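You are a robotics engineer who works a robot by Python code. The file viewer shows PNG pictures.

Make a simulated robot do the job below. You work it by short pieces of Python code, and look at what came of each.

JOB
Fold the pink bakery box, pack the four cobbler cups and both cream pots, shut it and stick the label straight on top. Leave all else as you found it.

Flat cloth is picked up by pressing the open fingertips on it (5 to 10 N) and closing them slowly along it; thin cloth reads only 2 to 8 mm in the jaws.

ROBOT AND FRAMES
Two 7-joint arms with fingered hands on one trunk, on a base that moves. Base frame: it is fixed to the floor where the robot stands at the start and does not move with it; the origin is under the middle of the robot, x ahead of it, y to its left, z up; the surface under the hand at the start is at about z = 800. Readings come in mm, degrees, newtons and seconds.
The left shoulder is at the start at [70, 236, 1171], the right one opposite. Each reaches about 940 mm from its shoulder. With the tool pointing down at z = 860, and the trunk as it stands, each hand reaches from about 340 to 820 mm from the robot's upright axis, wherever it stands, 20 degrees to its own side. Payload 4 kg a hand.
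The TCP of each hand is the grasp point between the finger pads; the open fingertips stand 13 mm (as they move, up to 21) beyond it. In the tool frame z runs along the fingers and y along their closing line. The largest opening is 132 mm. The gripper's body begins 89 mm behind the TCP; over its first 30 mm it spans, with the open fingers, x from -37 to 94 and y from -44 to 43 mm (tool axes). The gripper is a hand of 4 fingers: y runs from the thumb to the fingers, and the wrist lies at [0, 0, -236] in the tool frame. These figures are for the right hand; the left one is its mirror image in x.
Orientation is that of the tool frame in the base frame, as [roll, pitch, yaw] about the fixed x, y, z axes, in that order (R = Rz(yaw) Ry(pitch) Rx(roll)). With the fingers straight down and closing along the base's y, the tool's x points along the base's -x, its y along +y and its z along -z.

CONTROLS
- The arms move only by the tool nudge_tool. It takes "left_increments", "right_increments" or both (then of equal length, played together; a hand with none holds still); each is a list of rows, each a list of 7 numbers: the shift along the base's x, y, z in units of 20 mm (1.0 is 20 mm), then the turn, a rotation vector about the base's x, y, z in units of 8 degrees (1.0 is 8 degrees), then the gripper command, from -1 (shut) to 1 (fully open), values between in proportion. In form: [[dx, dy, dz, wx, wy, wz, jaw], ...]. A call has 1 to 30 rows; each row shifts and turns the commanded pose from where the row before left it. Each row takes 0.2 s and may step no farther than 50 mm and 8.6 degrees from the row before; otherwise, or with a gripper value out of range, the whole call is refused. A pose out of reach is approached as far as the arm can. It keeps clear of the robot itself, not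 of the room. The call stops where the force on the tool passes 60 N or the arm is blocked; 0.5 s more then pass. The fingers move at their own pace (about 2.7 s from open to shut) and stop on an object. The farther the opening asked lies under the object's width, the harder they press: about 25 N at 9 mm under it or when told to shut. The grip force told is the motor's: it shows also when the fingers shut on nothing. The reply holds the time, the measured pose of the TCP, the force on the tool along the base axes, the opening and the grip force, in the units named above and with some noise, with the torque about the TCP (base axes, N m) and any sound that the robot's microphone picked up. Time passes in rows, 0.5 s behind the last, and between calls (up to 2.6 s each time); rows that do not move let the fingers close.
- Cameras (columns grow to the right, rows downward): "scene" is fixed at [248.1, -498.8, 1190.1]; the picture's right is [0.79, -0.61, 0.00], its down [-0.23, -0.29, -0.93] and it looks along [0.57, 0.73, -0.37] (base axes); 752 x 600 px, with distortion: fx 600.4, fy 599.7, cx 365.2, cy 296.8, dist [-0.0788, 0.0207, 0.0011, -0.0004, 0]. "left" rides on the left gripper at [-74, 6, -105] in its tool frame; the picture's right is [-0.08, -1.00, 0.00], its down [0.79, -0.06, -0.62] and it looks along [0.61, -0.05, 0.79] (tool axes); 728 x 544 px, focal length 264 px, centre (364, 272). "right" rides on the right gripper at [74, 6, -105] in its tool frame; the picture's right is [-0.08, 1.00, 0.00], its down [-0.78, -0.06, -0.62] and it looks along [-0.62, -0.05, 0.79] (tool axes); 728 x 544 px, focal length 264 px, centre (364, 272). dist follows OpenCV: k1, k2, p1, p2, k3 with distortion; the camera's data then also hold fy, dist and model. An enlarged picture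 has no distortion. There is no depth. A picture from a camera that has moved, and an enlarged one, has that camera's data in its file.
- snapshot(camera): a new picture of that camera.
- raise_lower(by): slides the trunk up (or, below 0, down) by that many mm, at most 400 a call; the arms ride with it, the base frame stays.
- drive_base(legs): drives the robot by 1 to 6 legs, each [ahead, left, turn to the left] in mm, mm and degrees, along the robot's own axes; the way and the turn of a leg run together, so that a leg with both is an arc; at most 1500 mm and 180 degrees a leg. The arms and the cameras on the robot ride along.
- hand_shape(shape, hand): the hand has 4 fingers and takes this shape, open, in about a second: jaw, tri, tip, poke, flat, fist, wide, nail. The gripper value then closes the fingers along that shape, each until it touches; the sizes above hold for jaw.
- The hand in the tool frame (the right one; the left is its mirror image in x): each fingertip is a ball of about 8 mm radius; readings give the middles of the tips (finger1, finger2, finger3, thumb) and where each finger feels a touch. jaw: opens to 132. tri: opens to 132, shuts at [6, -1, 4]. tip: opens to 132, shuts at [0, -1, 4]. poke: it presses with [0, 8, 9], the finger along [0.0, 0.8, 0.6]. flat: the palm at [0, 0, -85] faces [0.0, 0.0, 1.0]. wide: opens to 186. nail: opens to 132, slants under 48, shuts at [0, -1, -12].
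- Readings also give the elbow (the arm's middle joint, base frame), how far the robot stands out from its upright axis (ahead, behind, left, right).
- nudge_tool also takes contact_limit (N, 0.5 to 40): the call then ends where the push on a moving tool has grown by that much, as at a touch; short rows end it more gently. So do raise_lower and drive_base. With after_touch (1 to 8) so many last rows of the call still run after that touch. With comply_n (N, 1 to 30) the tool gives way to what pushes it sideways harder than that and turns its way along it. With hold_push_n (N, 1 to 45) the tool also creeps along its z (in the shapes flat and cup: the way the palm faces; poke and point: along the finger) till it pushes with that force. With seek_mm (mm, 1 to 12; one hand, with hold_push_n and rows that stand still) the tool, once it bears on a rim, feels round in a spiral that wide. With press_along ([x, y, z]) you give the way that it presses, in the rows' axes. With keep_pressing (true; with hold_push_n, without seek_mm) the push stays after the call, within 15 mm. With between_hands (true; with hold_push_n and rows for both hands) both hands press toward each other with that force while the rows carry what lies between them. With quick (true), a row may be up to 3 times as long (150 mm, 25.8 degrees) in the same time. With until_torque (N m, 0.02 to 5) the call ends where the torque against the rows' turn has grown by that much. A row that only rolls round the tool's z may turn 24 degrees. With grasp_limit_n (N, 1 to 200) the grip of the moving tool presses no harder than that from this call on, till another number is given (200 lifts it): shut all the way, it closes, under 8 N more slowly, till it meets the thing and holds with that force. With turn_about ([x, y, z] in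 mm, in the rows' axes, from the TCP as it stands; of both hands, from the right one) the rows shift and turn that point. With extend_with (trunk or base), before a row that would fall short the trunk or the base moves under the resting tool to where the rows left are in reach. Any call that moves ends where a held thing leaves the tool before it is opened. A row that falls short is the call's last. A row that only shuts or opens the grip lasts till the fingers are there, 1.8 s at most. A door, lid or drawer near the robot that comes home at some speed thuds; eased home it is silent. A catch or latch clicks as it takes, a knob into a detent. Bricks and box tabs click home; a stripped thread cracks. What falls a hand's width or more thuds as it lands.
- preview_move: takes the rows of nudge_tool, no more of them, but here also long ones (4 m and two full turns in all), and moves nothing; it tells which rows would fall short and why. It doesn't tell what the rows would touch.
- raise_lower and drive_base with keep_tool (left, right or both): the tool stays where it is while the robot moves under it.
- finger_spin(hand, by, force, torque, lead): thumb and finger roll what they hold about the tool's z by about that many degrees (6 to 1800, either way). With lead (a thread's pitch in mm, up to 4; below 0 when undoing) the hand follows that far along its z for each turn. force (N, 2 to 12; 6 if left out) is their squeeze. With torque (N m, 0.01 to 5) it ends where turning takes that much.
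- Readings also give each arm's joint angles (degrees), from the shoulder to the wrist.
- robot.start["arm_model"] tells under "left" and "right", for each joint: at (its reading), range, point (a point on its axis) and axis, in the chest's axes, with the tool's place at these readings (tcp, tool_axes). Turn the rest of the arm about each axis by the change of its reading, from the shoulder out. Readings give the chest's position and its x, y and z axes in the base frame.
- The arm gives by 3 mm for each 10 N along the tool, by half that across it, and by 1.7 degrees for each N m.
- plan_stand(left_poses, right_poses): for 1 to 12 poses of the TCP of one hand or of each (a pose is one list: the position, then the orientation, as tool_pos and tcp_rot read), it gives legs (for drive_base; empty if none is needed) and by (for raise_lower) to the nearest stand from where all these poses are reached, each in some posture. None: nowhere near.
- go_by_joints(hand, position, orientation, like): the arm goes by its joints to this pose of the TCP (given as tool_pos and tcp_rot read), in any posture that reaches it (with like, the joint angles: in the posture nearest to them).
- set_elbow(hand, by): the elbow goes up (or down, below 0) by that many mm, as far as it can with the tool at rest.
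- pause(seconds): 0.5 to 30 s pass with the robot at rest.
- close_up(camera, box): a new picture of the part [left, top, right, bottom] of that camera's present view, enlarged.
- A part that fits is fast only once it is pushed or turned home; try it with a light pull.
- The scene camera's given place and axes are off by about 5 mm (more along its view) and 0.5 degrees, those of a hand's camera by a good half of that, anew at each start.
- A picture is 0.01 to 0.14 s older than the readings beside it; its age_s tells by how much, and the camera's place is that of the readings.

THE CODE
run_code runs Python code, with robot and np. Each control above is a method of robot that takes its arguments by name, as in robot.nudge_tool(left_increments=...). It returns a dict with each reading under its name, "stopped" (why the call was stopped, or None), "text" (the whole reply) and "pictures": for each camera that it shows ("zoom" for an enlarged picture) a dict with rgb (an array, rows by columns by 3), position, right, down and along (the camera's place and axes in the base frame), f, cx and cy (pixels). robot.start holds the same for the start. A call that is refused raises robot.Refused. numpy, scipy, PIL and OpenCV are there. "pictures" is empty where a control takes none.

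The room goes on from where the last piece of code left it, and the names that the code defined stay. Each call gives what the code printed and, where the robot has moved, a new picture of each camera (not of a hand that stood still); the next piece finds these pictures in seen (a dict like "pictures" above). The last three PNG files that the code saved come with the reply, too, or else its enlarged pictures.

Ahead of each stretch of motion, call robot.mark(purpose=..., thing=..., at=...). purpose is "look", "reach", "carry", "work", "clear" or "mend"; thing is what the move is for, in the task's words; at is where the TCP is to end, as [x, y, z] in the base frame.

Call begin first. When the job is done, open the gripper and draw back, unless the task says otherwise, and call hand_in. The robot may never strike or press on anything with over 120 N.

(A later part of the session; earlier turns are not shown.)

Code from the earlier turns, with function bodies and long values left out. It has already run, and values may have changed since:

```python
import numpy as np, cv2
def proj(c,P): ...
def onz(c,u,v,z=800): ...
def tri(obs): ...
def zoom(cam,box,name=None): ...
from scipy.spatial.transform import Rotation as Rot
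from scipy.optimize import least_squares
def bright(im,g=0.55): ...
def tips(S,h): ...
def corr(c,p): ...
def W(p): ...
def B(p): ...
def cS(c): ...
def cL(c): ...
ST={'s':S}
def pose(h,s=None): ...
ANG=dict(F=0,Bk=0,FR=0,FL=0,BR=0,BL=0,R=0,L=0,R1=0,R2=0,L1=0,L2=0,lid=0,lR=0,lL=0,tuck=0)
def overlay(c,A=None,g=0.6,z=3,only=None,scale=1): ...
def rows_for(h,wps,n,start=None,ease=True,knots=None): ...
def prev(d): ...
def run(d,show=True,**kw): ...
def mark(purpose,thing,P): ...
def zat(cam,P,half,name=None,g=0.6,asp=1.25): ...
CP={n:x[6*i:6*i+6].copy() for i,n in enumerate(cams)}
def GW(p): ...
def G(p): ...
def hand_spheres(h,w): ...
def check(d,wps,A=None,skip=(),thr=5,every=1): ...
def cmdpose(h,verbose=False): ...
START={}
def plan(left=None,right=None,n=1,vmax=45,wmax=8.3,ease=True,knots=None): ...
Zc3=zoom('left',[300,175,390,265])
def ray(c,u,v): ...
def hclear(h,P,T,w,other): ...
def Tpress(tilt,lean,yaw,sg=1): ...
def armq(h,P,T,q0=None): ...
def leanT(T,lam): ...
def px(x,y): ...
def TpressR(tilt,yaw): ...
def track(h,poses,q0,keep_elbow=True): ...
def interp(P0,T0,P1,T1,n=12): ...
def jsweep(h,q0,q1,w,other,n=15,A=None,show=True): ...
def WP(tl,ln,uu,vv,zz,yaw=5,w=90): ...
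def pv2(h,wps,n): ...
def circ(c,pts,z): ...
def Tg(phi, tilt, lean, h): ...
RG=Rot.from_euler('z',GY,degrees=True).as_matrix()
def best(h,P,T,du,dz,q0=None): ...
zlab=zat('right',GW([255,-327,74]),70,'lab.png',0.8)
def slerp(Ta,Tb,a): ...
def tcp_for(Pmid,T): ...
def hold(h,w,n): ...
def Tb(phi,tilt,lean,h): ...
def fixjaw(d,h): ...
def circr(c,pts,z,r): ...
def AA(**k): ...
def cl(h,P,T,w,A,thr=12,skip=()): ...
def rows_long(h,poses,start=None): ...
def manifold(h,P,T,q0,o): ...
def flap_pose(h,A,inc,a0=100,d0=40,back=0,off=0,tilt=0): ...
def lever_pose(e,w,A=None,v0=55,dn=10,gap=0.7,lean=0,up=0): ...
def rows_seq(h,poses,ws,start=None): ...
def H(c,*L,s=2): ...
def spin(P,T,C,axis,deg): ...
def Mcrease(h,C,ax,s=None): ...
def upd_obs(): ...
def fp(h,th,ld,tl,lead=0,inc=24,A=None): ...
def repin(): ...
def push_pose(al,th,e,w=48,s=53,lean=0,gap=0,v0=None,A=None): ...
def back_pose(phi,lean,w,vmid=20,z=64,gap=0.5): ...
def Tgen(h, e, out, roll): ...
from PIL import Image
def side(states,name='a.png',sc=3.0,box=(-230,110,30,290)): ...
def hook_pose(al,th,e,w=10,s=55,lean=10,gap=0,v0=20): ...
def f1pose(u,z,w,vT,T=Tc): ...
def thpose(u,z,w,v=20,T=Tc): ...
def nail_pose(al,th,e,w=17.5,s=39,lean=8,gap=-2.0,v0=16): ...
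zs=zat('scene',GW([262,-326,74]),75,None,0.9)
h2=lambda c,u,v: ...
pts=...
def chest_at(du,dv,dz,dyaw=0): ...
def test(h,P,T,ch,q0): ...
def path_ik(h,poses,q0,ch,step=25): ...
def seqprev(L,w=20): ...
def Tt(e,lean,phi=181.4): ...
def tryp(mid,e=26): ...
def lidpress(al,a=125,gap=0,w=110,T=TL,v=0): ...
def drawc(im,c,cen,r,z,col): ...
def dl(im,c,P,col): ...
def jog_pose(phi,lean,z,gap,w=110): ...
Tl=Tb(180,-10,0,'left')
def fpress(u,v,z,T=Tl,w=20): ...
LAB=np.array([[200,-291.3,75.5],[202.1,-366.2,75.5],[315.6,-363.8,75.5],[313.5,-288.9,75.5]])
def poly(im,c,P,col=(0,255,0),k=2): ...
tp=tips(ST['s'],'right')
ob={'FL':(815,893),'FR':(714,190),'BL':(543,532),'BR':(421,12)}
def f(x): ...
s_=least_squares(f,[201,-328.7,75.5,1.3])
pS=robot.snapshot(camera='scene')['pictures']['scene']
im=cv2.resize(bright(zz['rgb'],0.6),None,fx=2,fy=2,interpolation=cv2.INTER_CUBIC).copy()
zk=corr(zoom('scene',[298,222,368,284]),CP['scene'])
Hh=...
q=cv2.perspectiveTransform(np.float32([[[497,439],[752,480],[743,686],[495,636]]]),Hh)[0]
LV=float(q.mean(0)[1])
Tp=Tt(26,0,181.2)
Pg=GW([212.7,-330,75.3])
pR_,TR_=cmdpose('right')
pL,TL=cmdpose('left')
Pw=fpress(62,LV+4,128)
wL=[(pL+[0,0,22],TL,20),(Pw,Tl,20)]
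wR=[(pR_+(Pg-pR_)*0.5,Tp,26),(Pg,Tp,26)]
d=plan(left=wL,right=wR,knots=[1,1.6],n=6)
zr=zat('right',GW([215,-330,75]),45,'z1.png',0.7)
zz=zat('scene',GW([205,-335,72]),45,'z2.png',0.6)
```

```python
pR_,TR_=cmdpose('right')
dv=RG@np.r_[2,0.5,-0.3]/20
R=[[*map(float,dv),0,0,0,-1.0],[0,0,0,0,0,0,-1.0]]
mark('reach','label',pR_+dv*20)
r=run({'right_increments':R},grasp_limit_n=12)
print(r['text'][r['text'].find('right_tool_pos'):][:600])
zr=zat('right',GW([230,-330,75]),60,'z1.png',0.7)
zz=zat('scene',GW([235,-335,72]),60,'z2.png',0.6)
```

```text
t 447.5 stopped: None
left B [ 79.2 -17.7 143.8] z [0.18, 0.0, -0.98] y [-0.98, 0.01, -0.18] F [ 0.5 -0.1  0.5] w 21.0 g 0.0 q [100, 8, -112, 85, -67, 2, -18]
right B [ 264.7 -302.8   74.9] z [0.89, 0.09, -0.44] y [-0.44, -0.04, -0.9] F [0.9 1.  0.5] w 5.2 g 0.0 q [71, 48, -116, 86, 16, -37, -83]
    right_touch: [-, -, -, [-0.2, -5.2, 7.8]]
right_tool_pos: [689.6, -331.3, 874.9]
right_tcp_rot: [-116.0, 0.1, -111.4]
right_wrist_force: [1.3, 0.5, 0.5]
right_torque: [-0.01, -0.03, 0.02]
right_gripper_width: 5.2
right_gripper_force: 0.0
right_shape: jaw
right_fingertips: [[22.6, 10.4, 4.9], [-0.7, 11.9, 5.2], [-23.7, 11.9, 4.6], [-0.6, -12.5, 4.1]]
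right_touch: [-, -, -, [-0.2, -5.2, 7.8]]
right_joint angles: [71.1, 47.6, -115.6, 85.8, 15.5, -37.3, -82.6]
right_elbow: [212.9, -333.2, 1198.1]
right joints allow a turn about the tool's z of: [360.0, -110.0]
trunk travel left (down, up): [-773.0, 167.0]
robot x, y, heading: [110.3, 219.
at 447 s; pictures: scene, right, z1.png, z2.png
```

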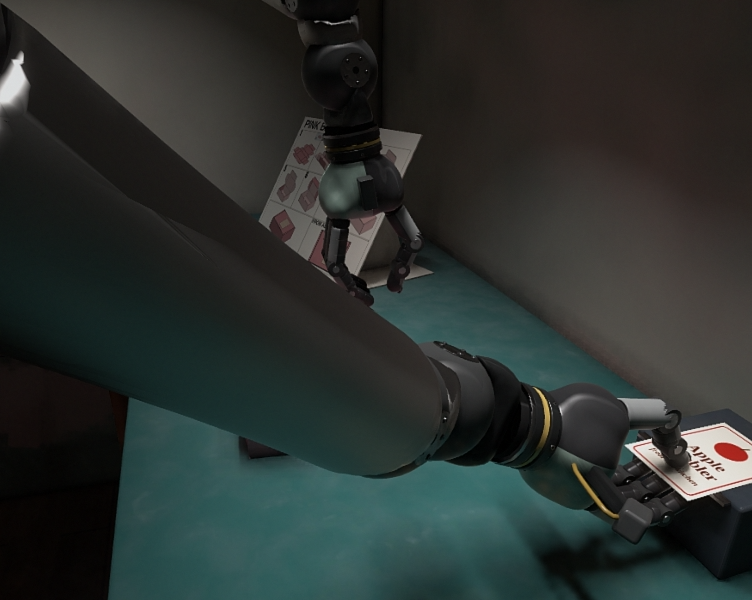

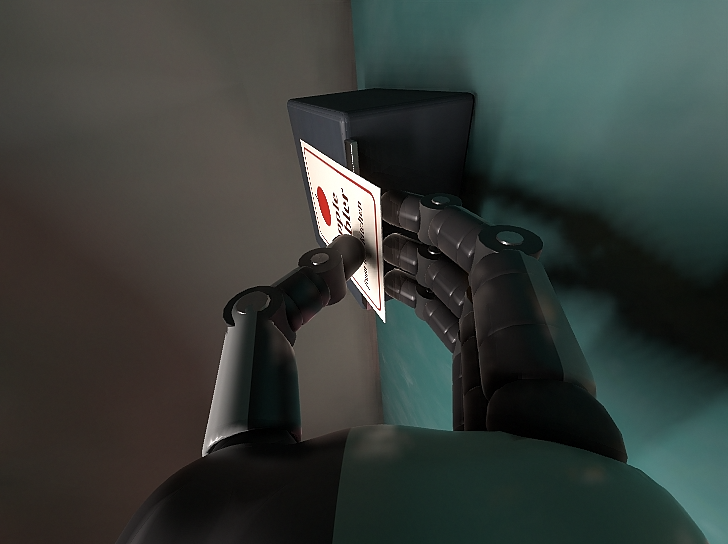

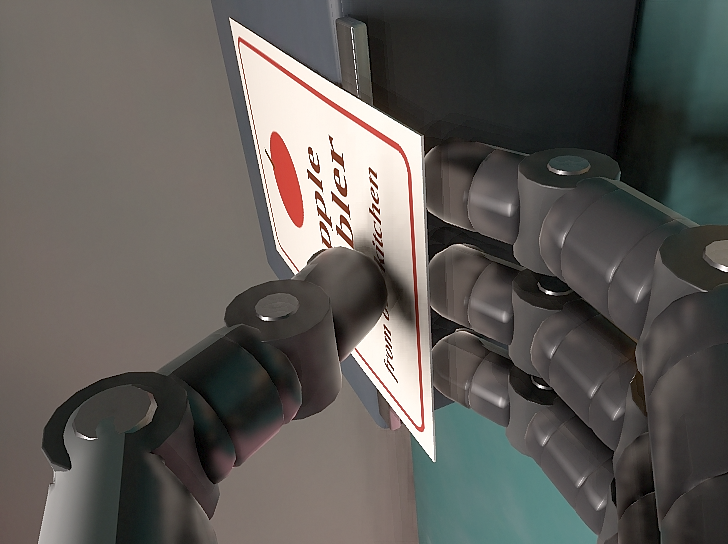

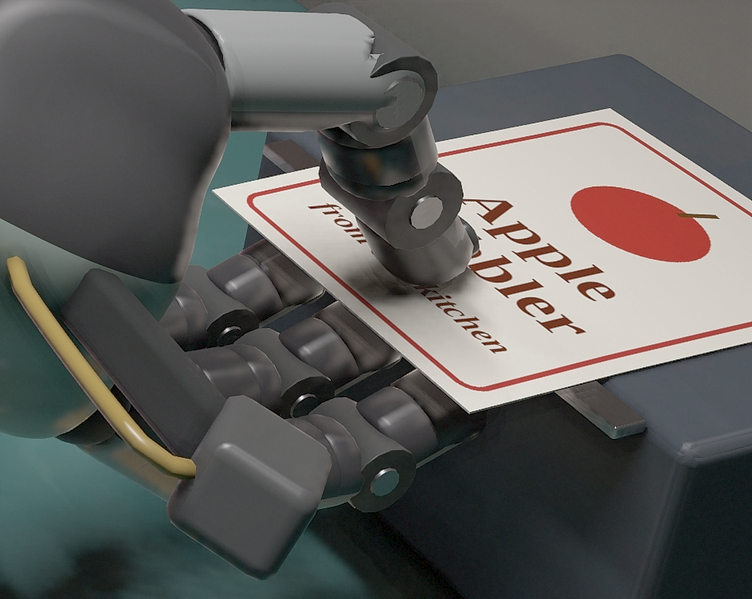

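```python
r=run({'right_increments':[[0,0,0,0,0,0,-1.0]]*2})
print(r['text'][r['text'].find('right_tool_pos'):][:450])
zr=zat('right',GW([230,-330,75]),60,'z1.png',0.7)
zz=zat('scene',GW([235,-335,72]),60,'z2.png',0.6)
```

```text
t 448.4 stopped: None
left B [ 79.1 -17.5 143.8] z [0.18, 0.0, -0.98] y [-0.98, 0.0, -0.18] F [-0.6 -0.1 -0.4] w 21.0 g 0.2 q [100, 8, -112, 85, -67, 2, -18]
right B [ 266.2 -303.8   75.9] z [0.89, 0.09, -0.44] y [-0.44, -0.04, -0.9] F [1.6 1.1 2.9] w 0.1 g 6.4 q [71, 48, -116, 86, 16, -37, -83]
    right_touch: [-, [0.0, 0.1, 1.3], -, [-0.1, -3.1, 7.4]]
right_tool_pos: [690.5, -332.8, 875.9]
right_tcp_rot: [-116.0, 0.1, -111.4]
right_wrist_force: [1.9, 0.3, 2.9]
right_mean force: [0.44, -0.28, 1.85]
right_torque: [-0.03, -0.04, -0.02]
right_gripper_width: 0.1
right_gripper_force: 6.4
right_shape: jaw
right_fingertips: [[22.9, 5.1, 4.4], [0.2, 7.7, 5.0], [-22.8, 6.8, 3.8], [-0.1, -10.4, 4.2]]
right_touch: [-, [0.0, 0.1, 1.3], -, [-0.1, -3.1, 7.4]]
right_joint angles: [71.1, 47.6, -115.6, 85.8, 15
at 448 s; pictures: scene, right, z1.png, z2.png
```

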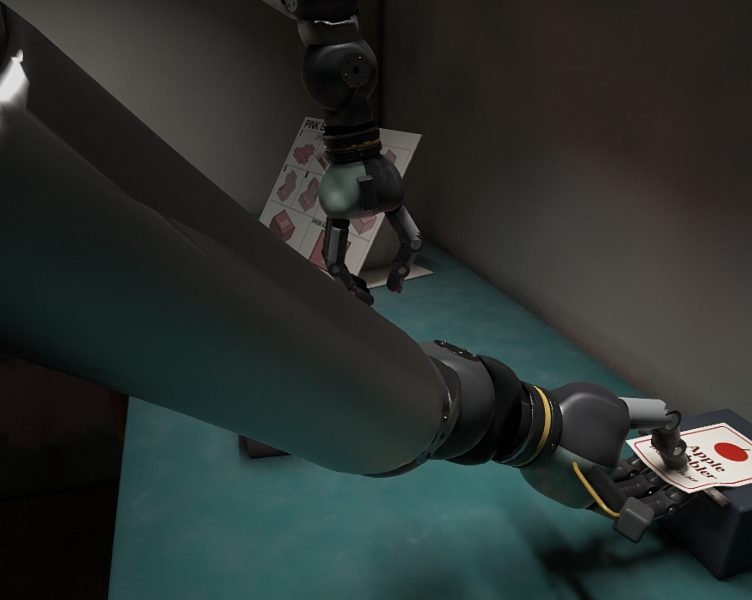

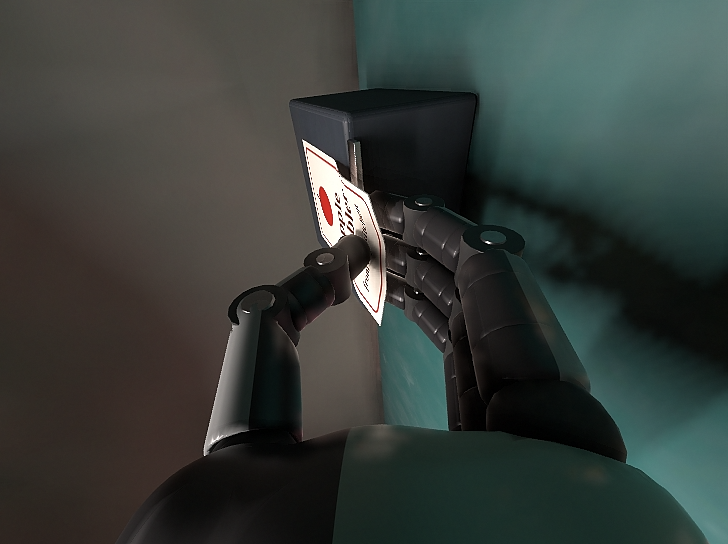

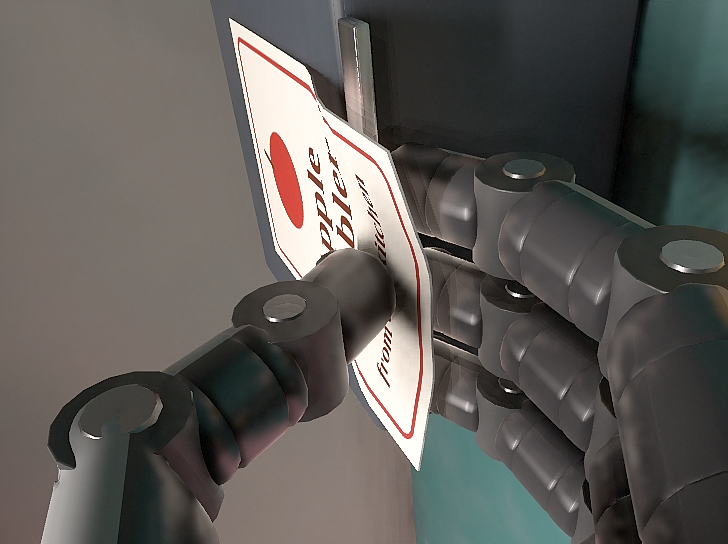

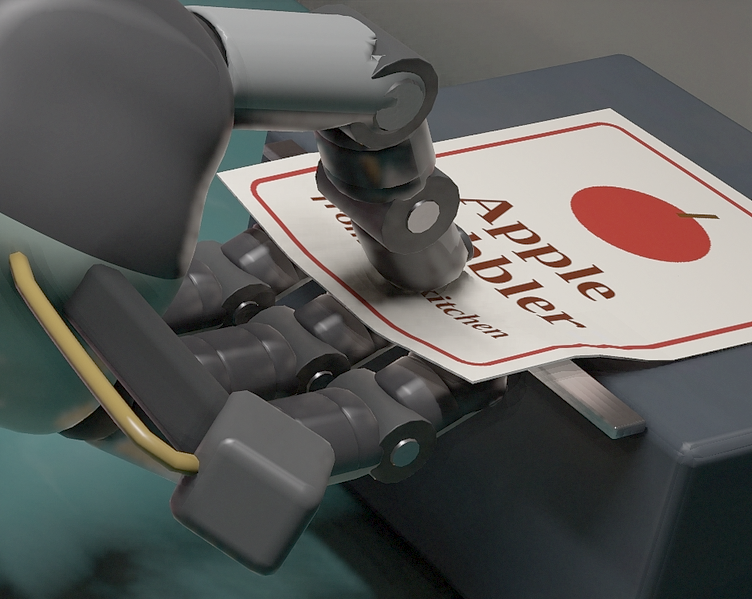

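```python
pR_,TR_=cmdpose('right')
L=[(pR_+RG@np.r_[du,0,dz],TR_) for du,dz in((0,4),(0,9),(0.5,14),(2,19),(4,24),(6,29),(8,34))]
d=fixjaw({'right_increments':rows_seq('right',L,[0]*len(L))},'right')
mark('work','label',L[-1][0])
r=run(d,contact_limit=6)
print(r['text'][r['text'].find('right_tool_pos'):][:450])
zr=zat('right',GW([240,-330,95]),70,'z1.png',0.7)
zz=zat('scene',GW([245,-335,90]),70,'z2.png',0.6)
```

```text
t 450.3 stopped: None
left B [ 79.  -17.2 143.7] z [0.18, 0.0, -0.98] y [-0.98, 0.01, -0.18] F [ 1.1 -0.6 -0.1] w 21.0 g 0.2 q [100, 8, -112, 85, -67, 2, -18]
right B [ 272.7 -302.9  108.2] z [0.89, 0.09, -0.44] y [-0.44, -0.05, -0.9] F [ 0.1 -0.2  1. ] w 0.1 g 12.0 q [74, 50, -113, 89, 10, -38, -82]
    right_touch: [-, [0.2, 1.8, 3.6], -, [0.2, 2.4, 3.7]]
right_tool_pos: [696.7, -335.0, 908.2]
right_tcp_rot: [-116.0, -0.1, -111.3]
right_wrist_force: [0.0, -0.2, 1.0]
right_torque: [0.02, 0.02, -0.07]
right_gripper_width: 0.1
right_gripper_force: 12.0
right_shape: jaw
right_fingertips: [[22.9, -0.5, 2.8], [-0.2, 8.2, 5.0], [-22.9, 1.2, 2.7], [-0.2, -5.0, 2.0]]
right_touch: [-, [0.2, 1.8, 3.6], -, [0.2, 2.4, 3.7]]
right_joint angles: [74.1, 49.8, -113.2, 89.2, 10.4, -38.2, -82.0]
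right_elbow: [213.9,
at 450 s; pictures: scene, right, z1.png, z2.png
```

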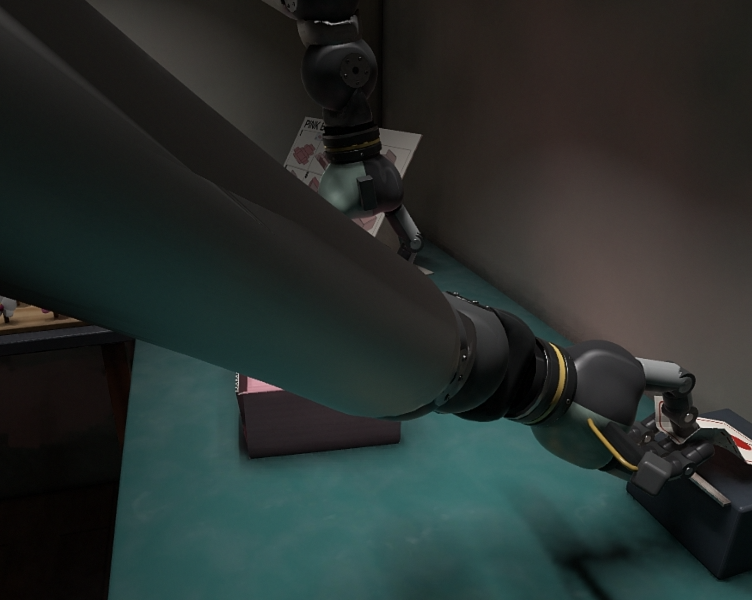

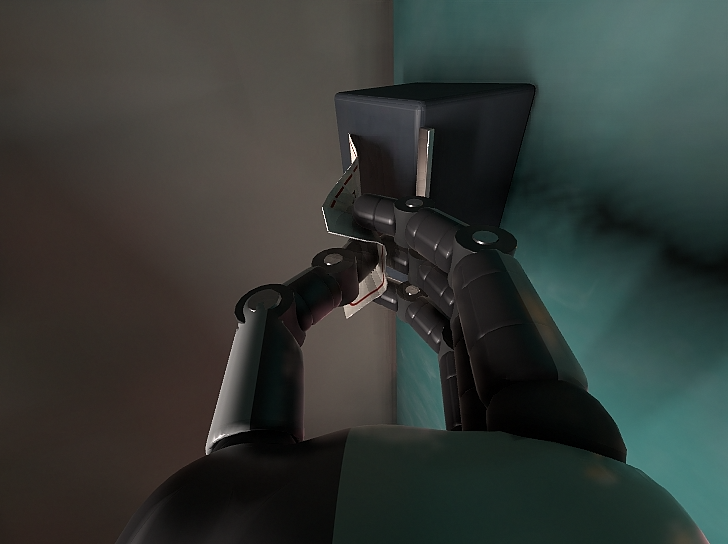

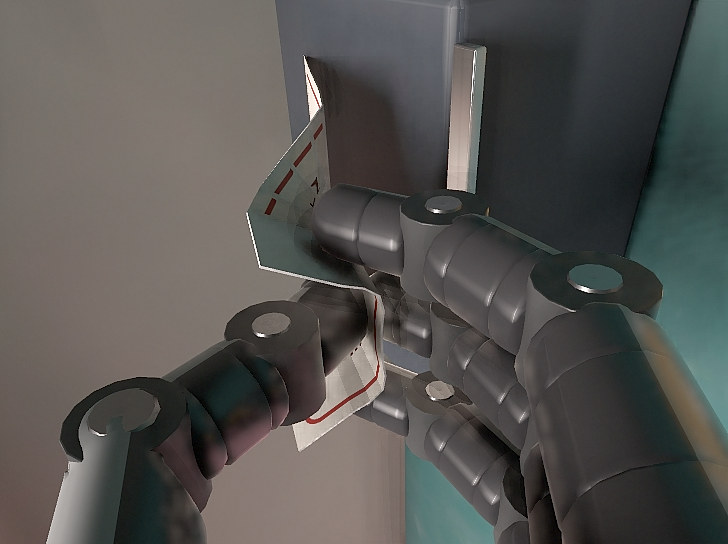

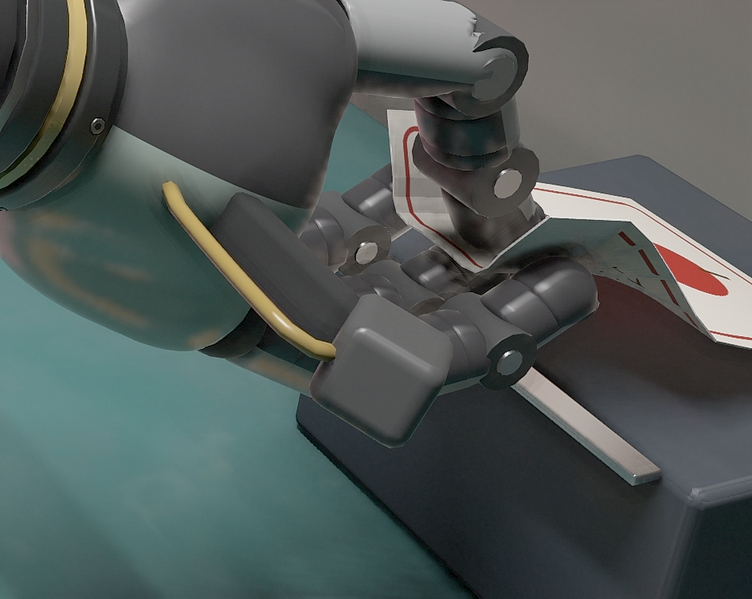

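```python
pR_,TR_=cmdpose('right')
L=[(pR_+RG@np.r_[du,0,dz],TR_) for du,dz in((2,6),(5,13),(8,20),(11,27),(14,34),(16,41),(17,48))]
d=fixjaw({'right_increments':rows_seq('right',L,[0]*len(L))},'right')
mark('work','label',L[-1][0])
r=run(d,contact_limit=6,grasp_limit_n=7)
print(r['text'][r['text'].find('right_tool_pos'):][:450])
zr=zat('right',GW([260,-330,130]),80,'z1.png',0.7)
zz=zat('scene',GW([255,-335,120]),80,'z2.png',0.6)
```

```text
t 452.7 stopped: None
left B [ 79.1 -17.2 143.7] z [0.18, 0.0, -0.98] y [-0.98, 0.0, -0.18] F [-0.4  0.3 -0.1] w 21.0 g 0.0 q [100, 9, -112, 86, -67, 2, -18]
right B [ 289.8 -300.8  157. ] z [0.89, 0.09, -0.44] y [-0.44, -0.05, -0.9] F [-0.5 -0.9  0. ] w 0.1 g 7.1 q [80, 51, -111, 91, 2, -38, -78]
    right_touch: [-, [-0.1, 2.3, 3.9], -, [-0.5, 1.3, 5.9]]
right_tool_pos: [712.9, -340.9, 957.0]
right_tcp_rot: [-116.0, -0.1, -111.3]
right_wrist_force: [-0.9, -0.6, 0.0]
right_torque: [0.0, 0.02, 0.0]
right_gripper_width: 0.1
right_gripper_force: 7.1
right_shape: jaw
right_fingertips: [[22.4, 2.7, 3.6], [0.4, 6.9, 6.1], [-22.6, 1.7, 3.9], [0.4, -6.6, 2.8]]
right_touch: [-, [-0.1, 2.3, 3.9], -, [-0.5, 1.3, 5.9]]
right_joint angles: [79.5, 51.3, -110.8, 91.4, 1.6, -37.9, -78.5]
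right_elbow: [210.3, -347
at 453 s; pictures: scene, right, z1.png, z2.png
```

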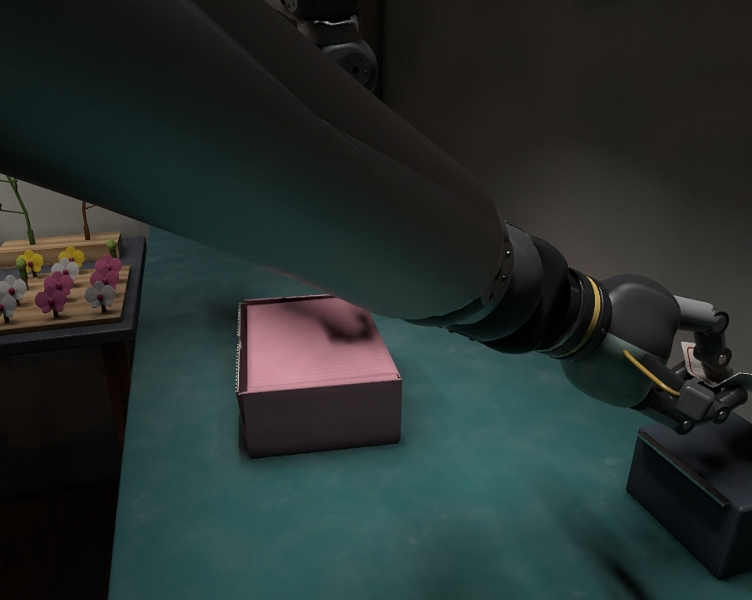

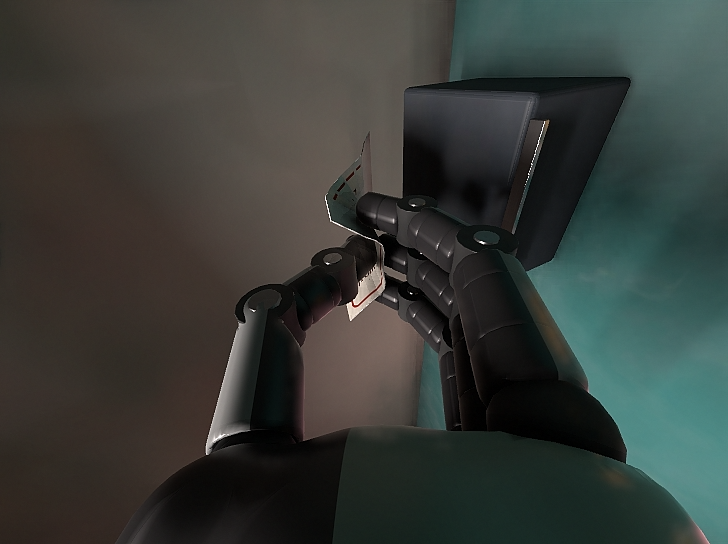

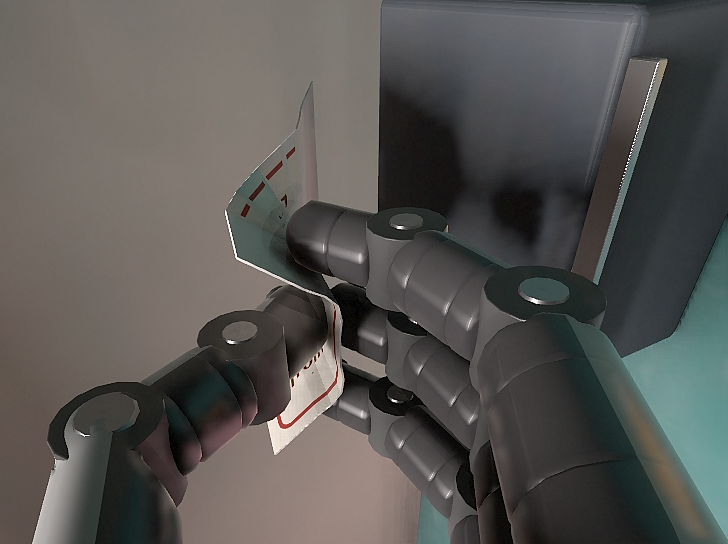

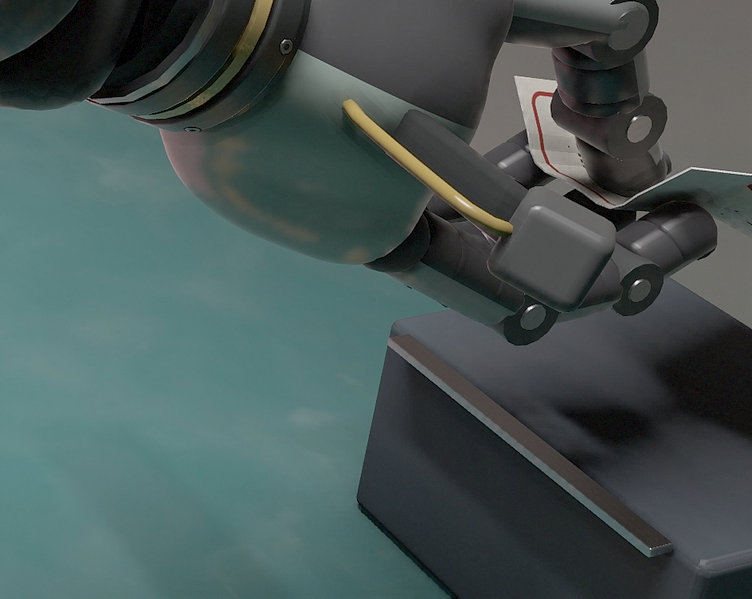

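```python
zb=zat('scene',W([0,0,50]),125,None,0.6)
Image.fromarray(overlay(zb,ANG,scale=2,only=('lid','F','R'),z=0)).save('a.png')
pl=robot.snapshot(camera='left')['pictures']['left'];cl_=cL(pl)
Image.fromarray(overlay(cl_,ANG,scale=2,only=('lid','F','R1','L1'),z=0)).save('b.png')
```

```text
at 453 s; pictures: a.png, b.png
```

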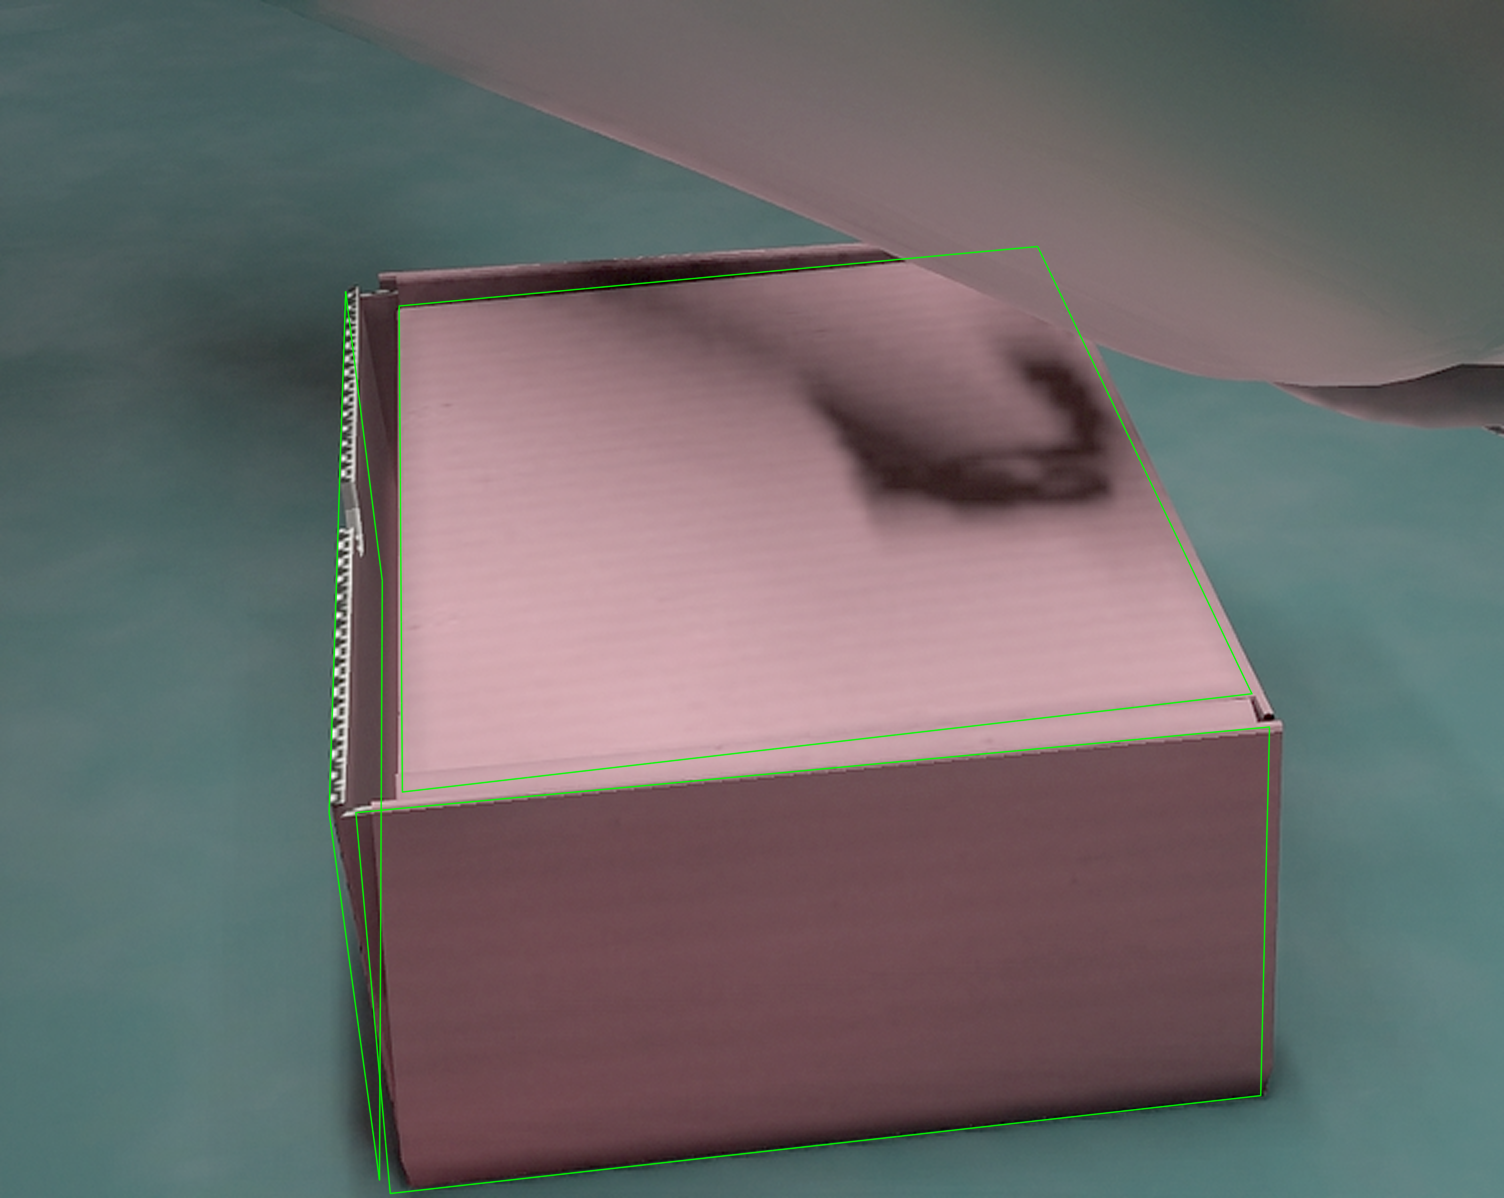

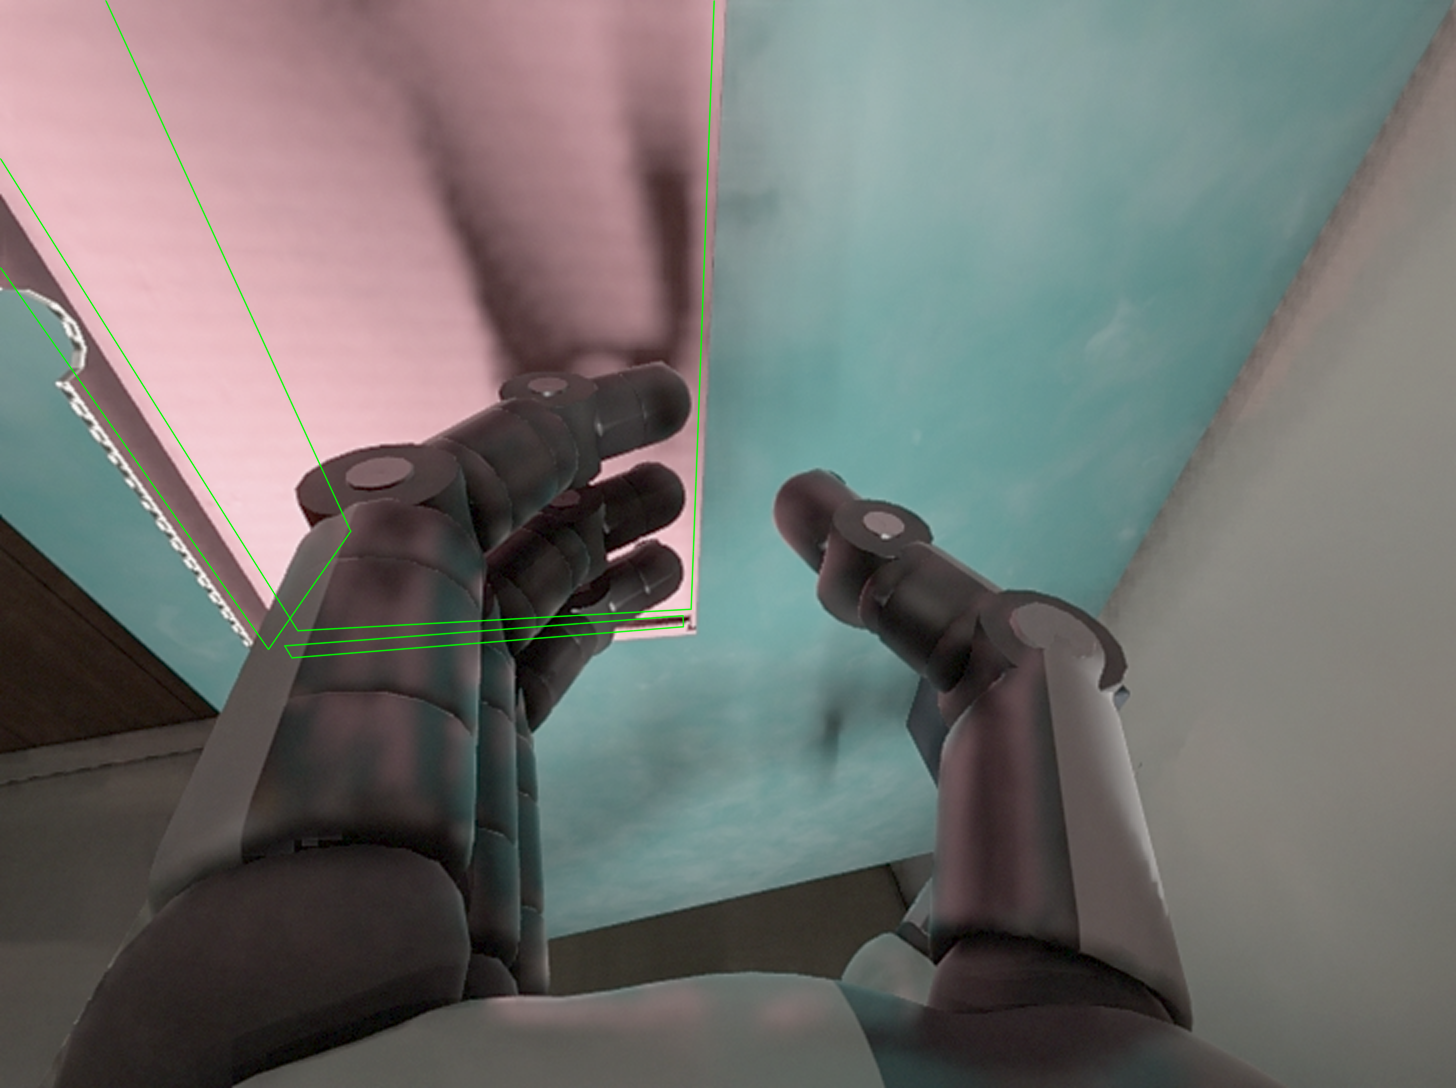

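```python
def Tq_(e,yaw=0): return Tb(180+yaw,-(90-e),0,'right')
for e in(28,30,33):
    Tq=Tq_(e)
    wR=[(W([120,-262,170]),slerp(Tp,Tq,0.4),0),(W([-15,-150,170]),Tq,0),(W([-45,LV,162]),Tq,0)]
    kn=[3.6,3.6,3]
    d=fixjaw(plan(right=wR,knots=kn,n=14),'right')
    ex=rows_long('right',[(W([-32,LV,128]),Tq),(W([-42,LV,105]),Tq),(W([-80,LV,112]),Tq)],start=(wR[-1][0],Tq))
    print(e,len(d['right_increments']),robot.preview_move(right_increments=d['right_increments']+ex)['text'].split('\n')[0][:250])
Tq=Tq_(30)
wR=[(W([120,-262,170]),slerp(Tp,Tq,0.4),0),(W([-15,-150,170]),Tq,0),(W([-45,LV,162]),Tq,0)]
d=fixjaw(plan(right=wR,knots=kn,n=14),'right');check(d,{'right':wR,'knots':kn},A=ANG,thr=20)
START['right']=cmdpose('right');_,ps=rows_for('right',wR,len(d['right_increments']),knots=kn)
n,C,R_=hand_spheres('left',20);Pl_,Tl_=pose('left');XL=Pl_+C@Tl_.T
for P,T in ps:
    g=np.array([[x,y,z] for x in(-37,0,37) for z in np.linspace(0,103,8) for y in(-z*0.1,z*0.3)]);X=P+g@T.T
    print(B(P).round(0),'label to left hand %.0f'%(np.linalg.norm(X[:,None]-XL,axis=2)-R_).min(),'low %.0f'%(X[:,2].min()-800))
```

```text
28 14 right hand would fall short: row 8, 9, 10, 11, 12, 13, 14 (row 8: joint 5, 7 at its end (1 is at the shoulder); short by 33.0 mm and 1.0 degrees; another posture of the arm reaches the last pose; with extend_with the robot looks for a place from whic
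30 14 right hand would fall short: row 8, 9, 10, 11 (row 8: joint 3, 5 at its end (1 is at the shoulder); short by 45.0 mm and 1.0 degrees; another posture of the arm reaches the last pose; with extend_with the robot looks for a place from which the rows a
33 14 every row is in reach
[ 273. -300.  159.] label to left hand 276 low 86
[ 240. -296.  162.] label to left hand 257 low 89
[ 200. -288.  166.] label to left hand 232 low 92
[ 162. -277.  169.] label to left hand 203 low 94
[ 126. -264.  170.] label to left hand 178 low 95
[  90. -248.  170.] label to left hand 155 low 94
[  54. -225.  170.] label to left hand 133 low 94
[  20. -197.  170.] label to left hand 109 low 93
[  -6. -167.  170.] label to left hand 80 low 92
[ -21. -136.  170.] label to left hand 51 low 92
[ -32. -103.  168.] label to left hand 19 low 90
[-41. -67. 166.] label to left hand 10 low 87
[-44. -36. 163.] label to left hand 11 low 85
[-45. -20. 162.] label to left hand 13 low 84
at 453 s; pictures: scene
```

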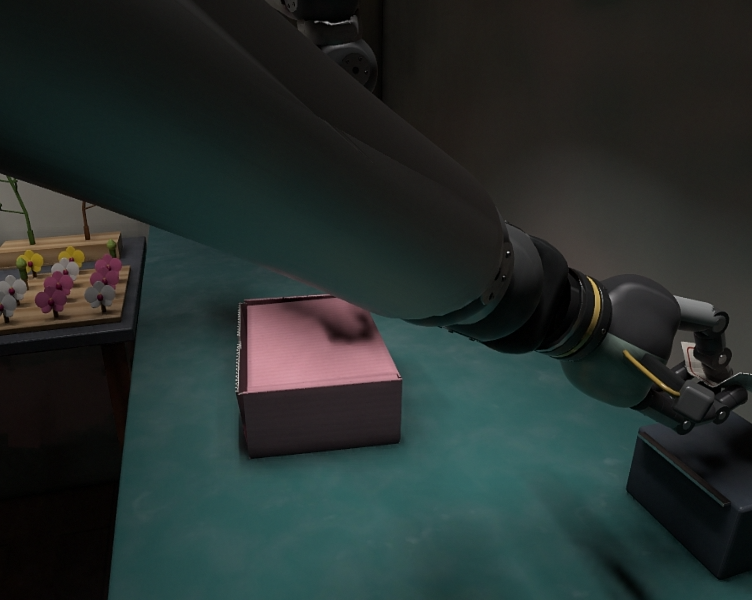

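```python
P,T=pose('right');dr=ray(zr,312,82);o=(zr['position']-P)@T;dt=dr@T
for t in(150,170,180,190,200,210): q=o+dt*t;print(t,q.round(0),round(float(np.linalg.norm(q-[0,1,5]))))
Tq=Tq_(35)
wR=[(W([120,-255,178]),slerp(Tp,Tq,0.6),0),(W([-12,-145,180]),Tq,0),(W([-45,LV,175]),Tq,0)]
d=fixjaw(plan(right=wR,knots=kn,n=14),'right')
ex=rows_long('right',[(W([-25,LV,138]),Tq),(W([-42,LV,103]),Tq),(W([-80,LV,112]),Tq)],start=(wR[-1][0],Tq))
pv=robot.preview_move(right_increments=d['right_increments']+ex)['text'];print(pv.split('\n')[0][:250])
```

```text
150 [50.  3. 41.] 61
170 [46.  3. 61.] 72
180 [44.  3. 70.] 79
190 [43.  3. 80.] 87
200 [41.  3. 90.] 94
210 [ 39.   3. 100.] 103
every row is in reach
at 453 s; pictures: scene
```

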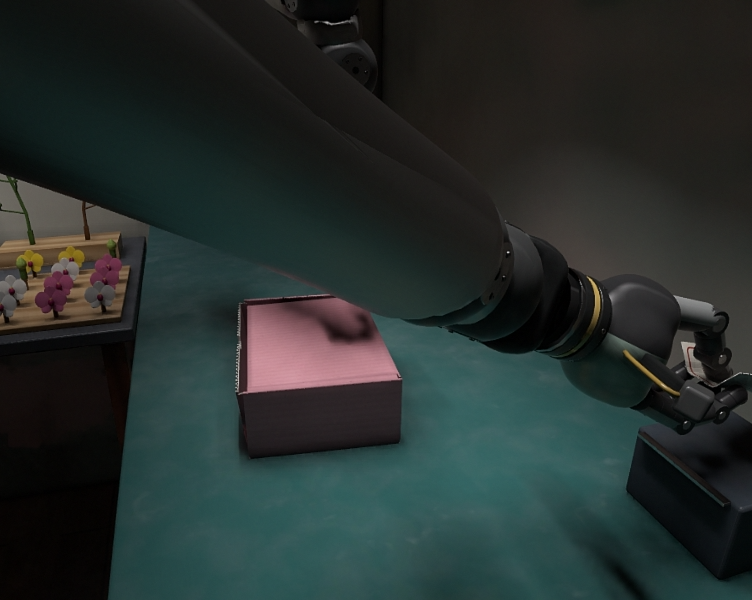

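```python
wR=[(W([120,-255,176]),slerp(Tp,Tq,0.6),0),(W([-10,-145,176]),Tq,0),(W([-38,LV,162]),Tq,0)]
d=fixjaw(plan(right=wR,knots=kn,n=15),'right')
pv=robot.preview_move(right_increments=d['right_increments']+rows_long('right',[(W([-25,LV,138]),Tq),(W([-42,LV,103]),Tq),(W([-80,LV,112]),Tq)],start=(wR[-1][0],Tq)))['text'];print(pv.split('\n')[0][:250])
if 'every row is in reach' in pv:
    mark('carry','label',wR[-1][0])
    r=run(d)
    zs=zat('scene',W([5,LV,120]),85,None,0.6)
    Image.fromarray(cv2.resize(bright(zs['rgb'],0.6),None,fx=2,fy=2,interpolation=cv2.INTER_CUBIC)).save('a.png')
    pl=robot.snapshot(camera='left')['pictures']['left'];cl_=cL(pl)
    Image.fromarray(overlay(cl_,ANG,scale=2,only=('lid',),z=0)).save('b.png')
```

```text
every row is in reach
t 456.3 stopped: None
left B [ 78.6 -16.3 143.5] z [0.18, 0.0, -0.98] y [-0.98, 0.0, -0.18] F [ 0.  -0.4 -0.3] w 21.0 g 0.0 q [100, 8, -113, 85, -66, 2, -18]
right B [-38.6 -18.7 161.3] z [0.82, 0.0, -0.58] y [-0.58, 0.01, -0.82] F [-0.2 -0.9 -0.1] w 0.1 g 7.1 q [52, 19, -92, 124, -12, -109, -73]
    right_touch: [-, [0.1, 2.0, 3.9], -, [-0.2, 0.5, 5.2]]
at 456 s; pictures: scene, right, a.png, b.png
```

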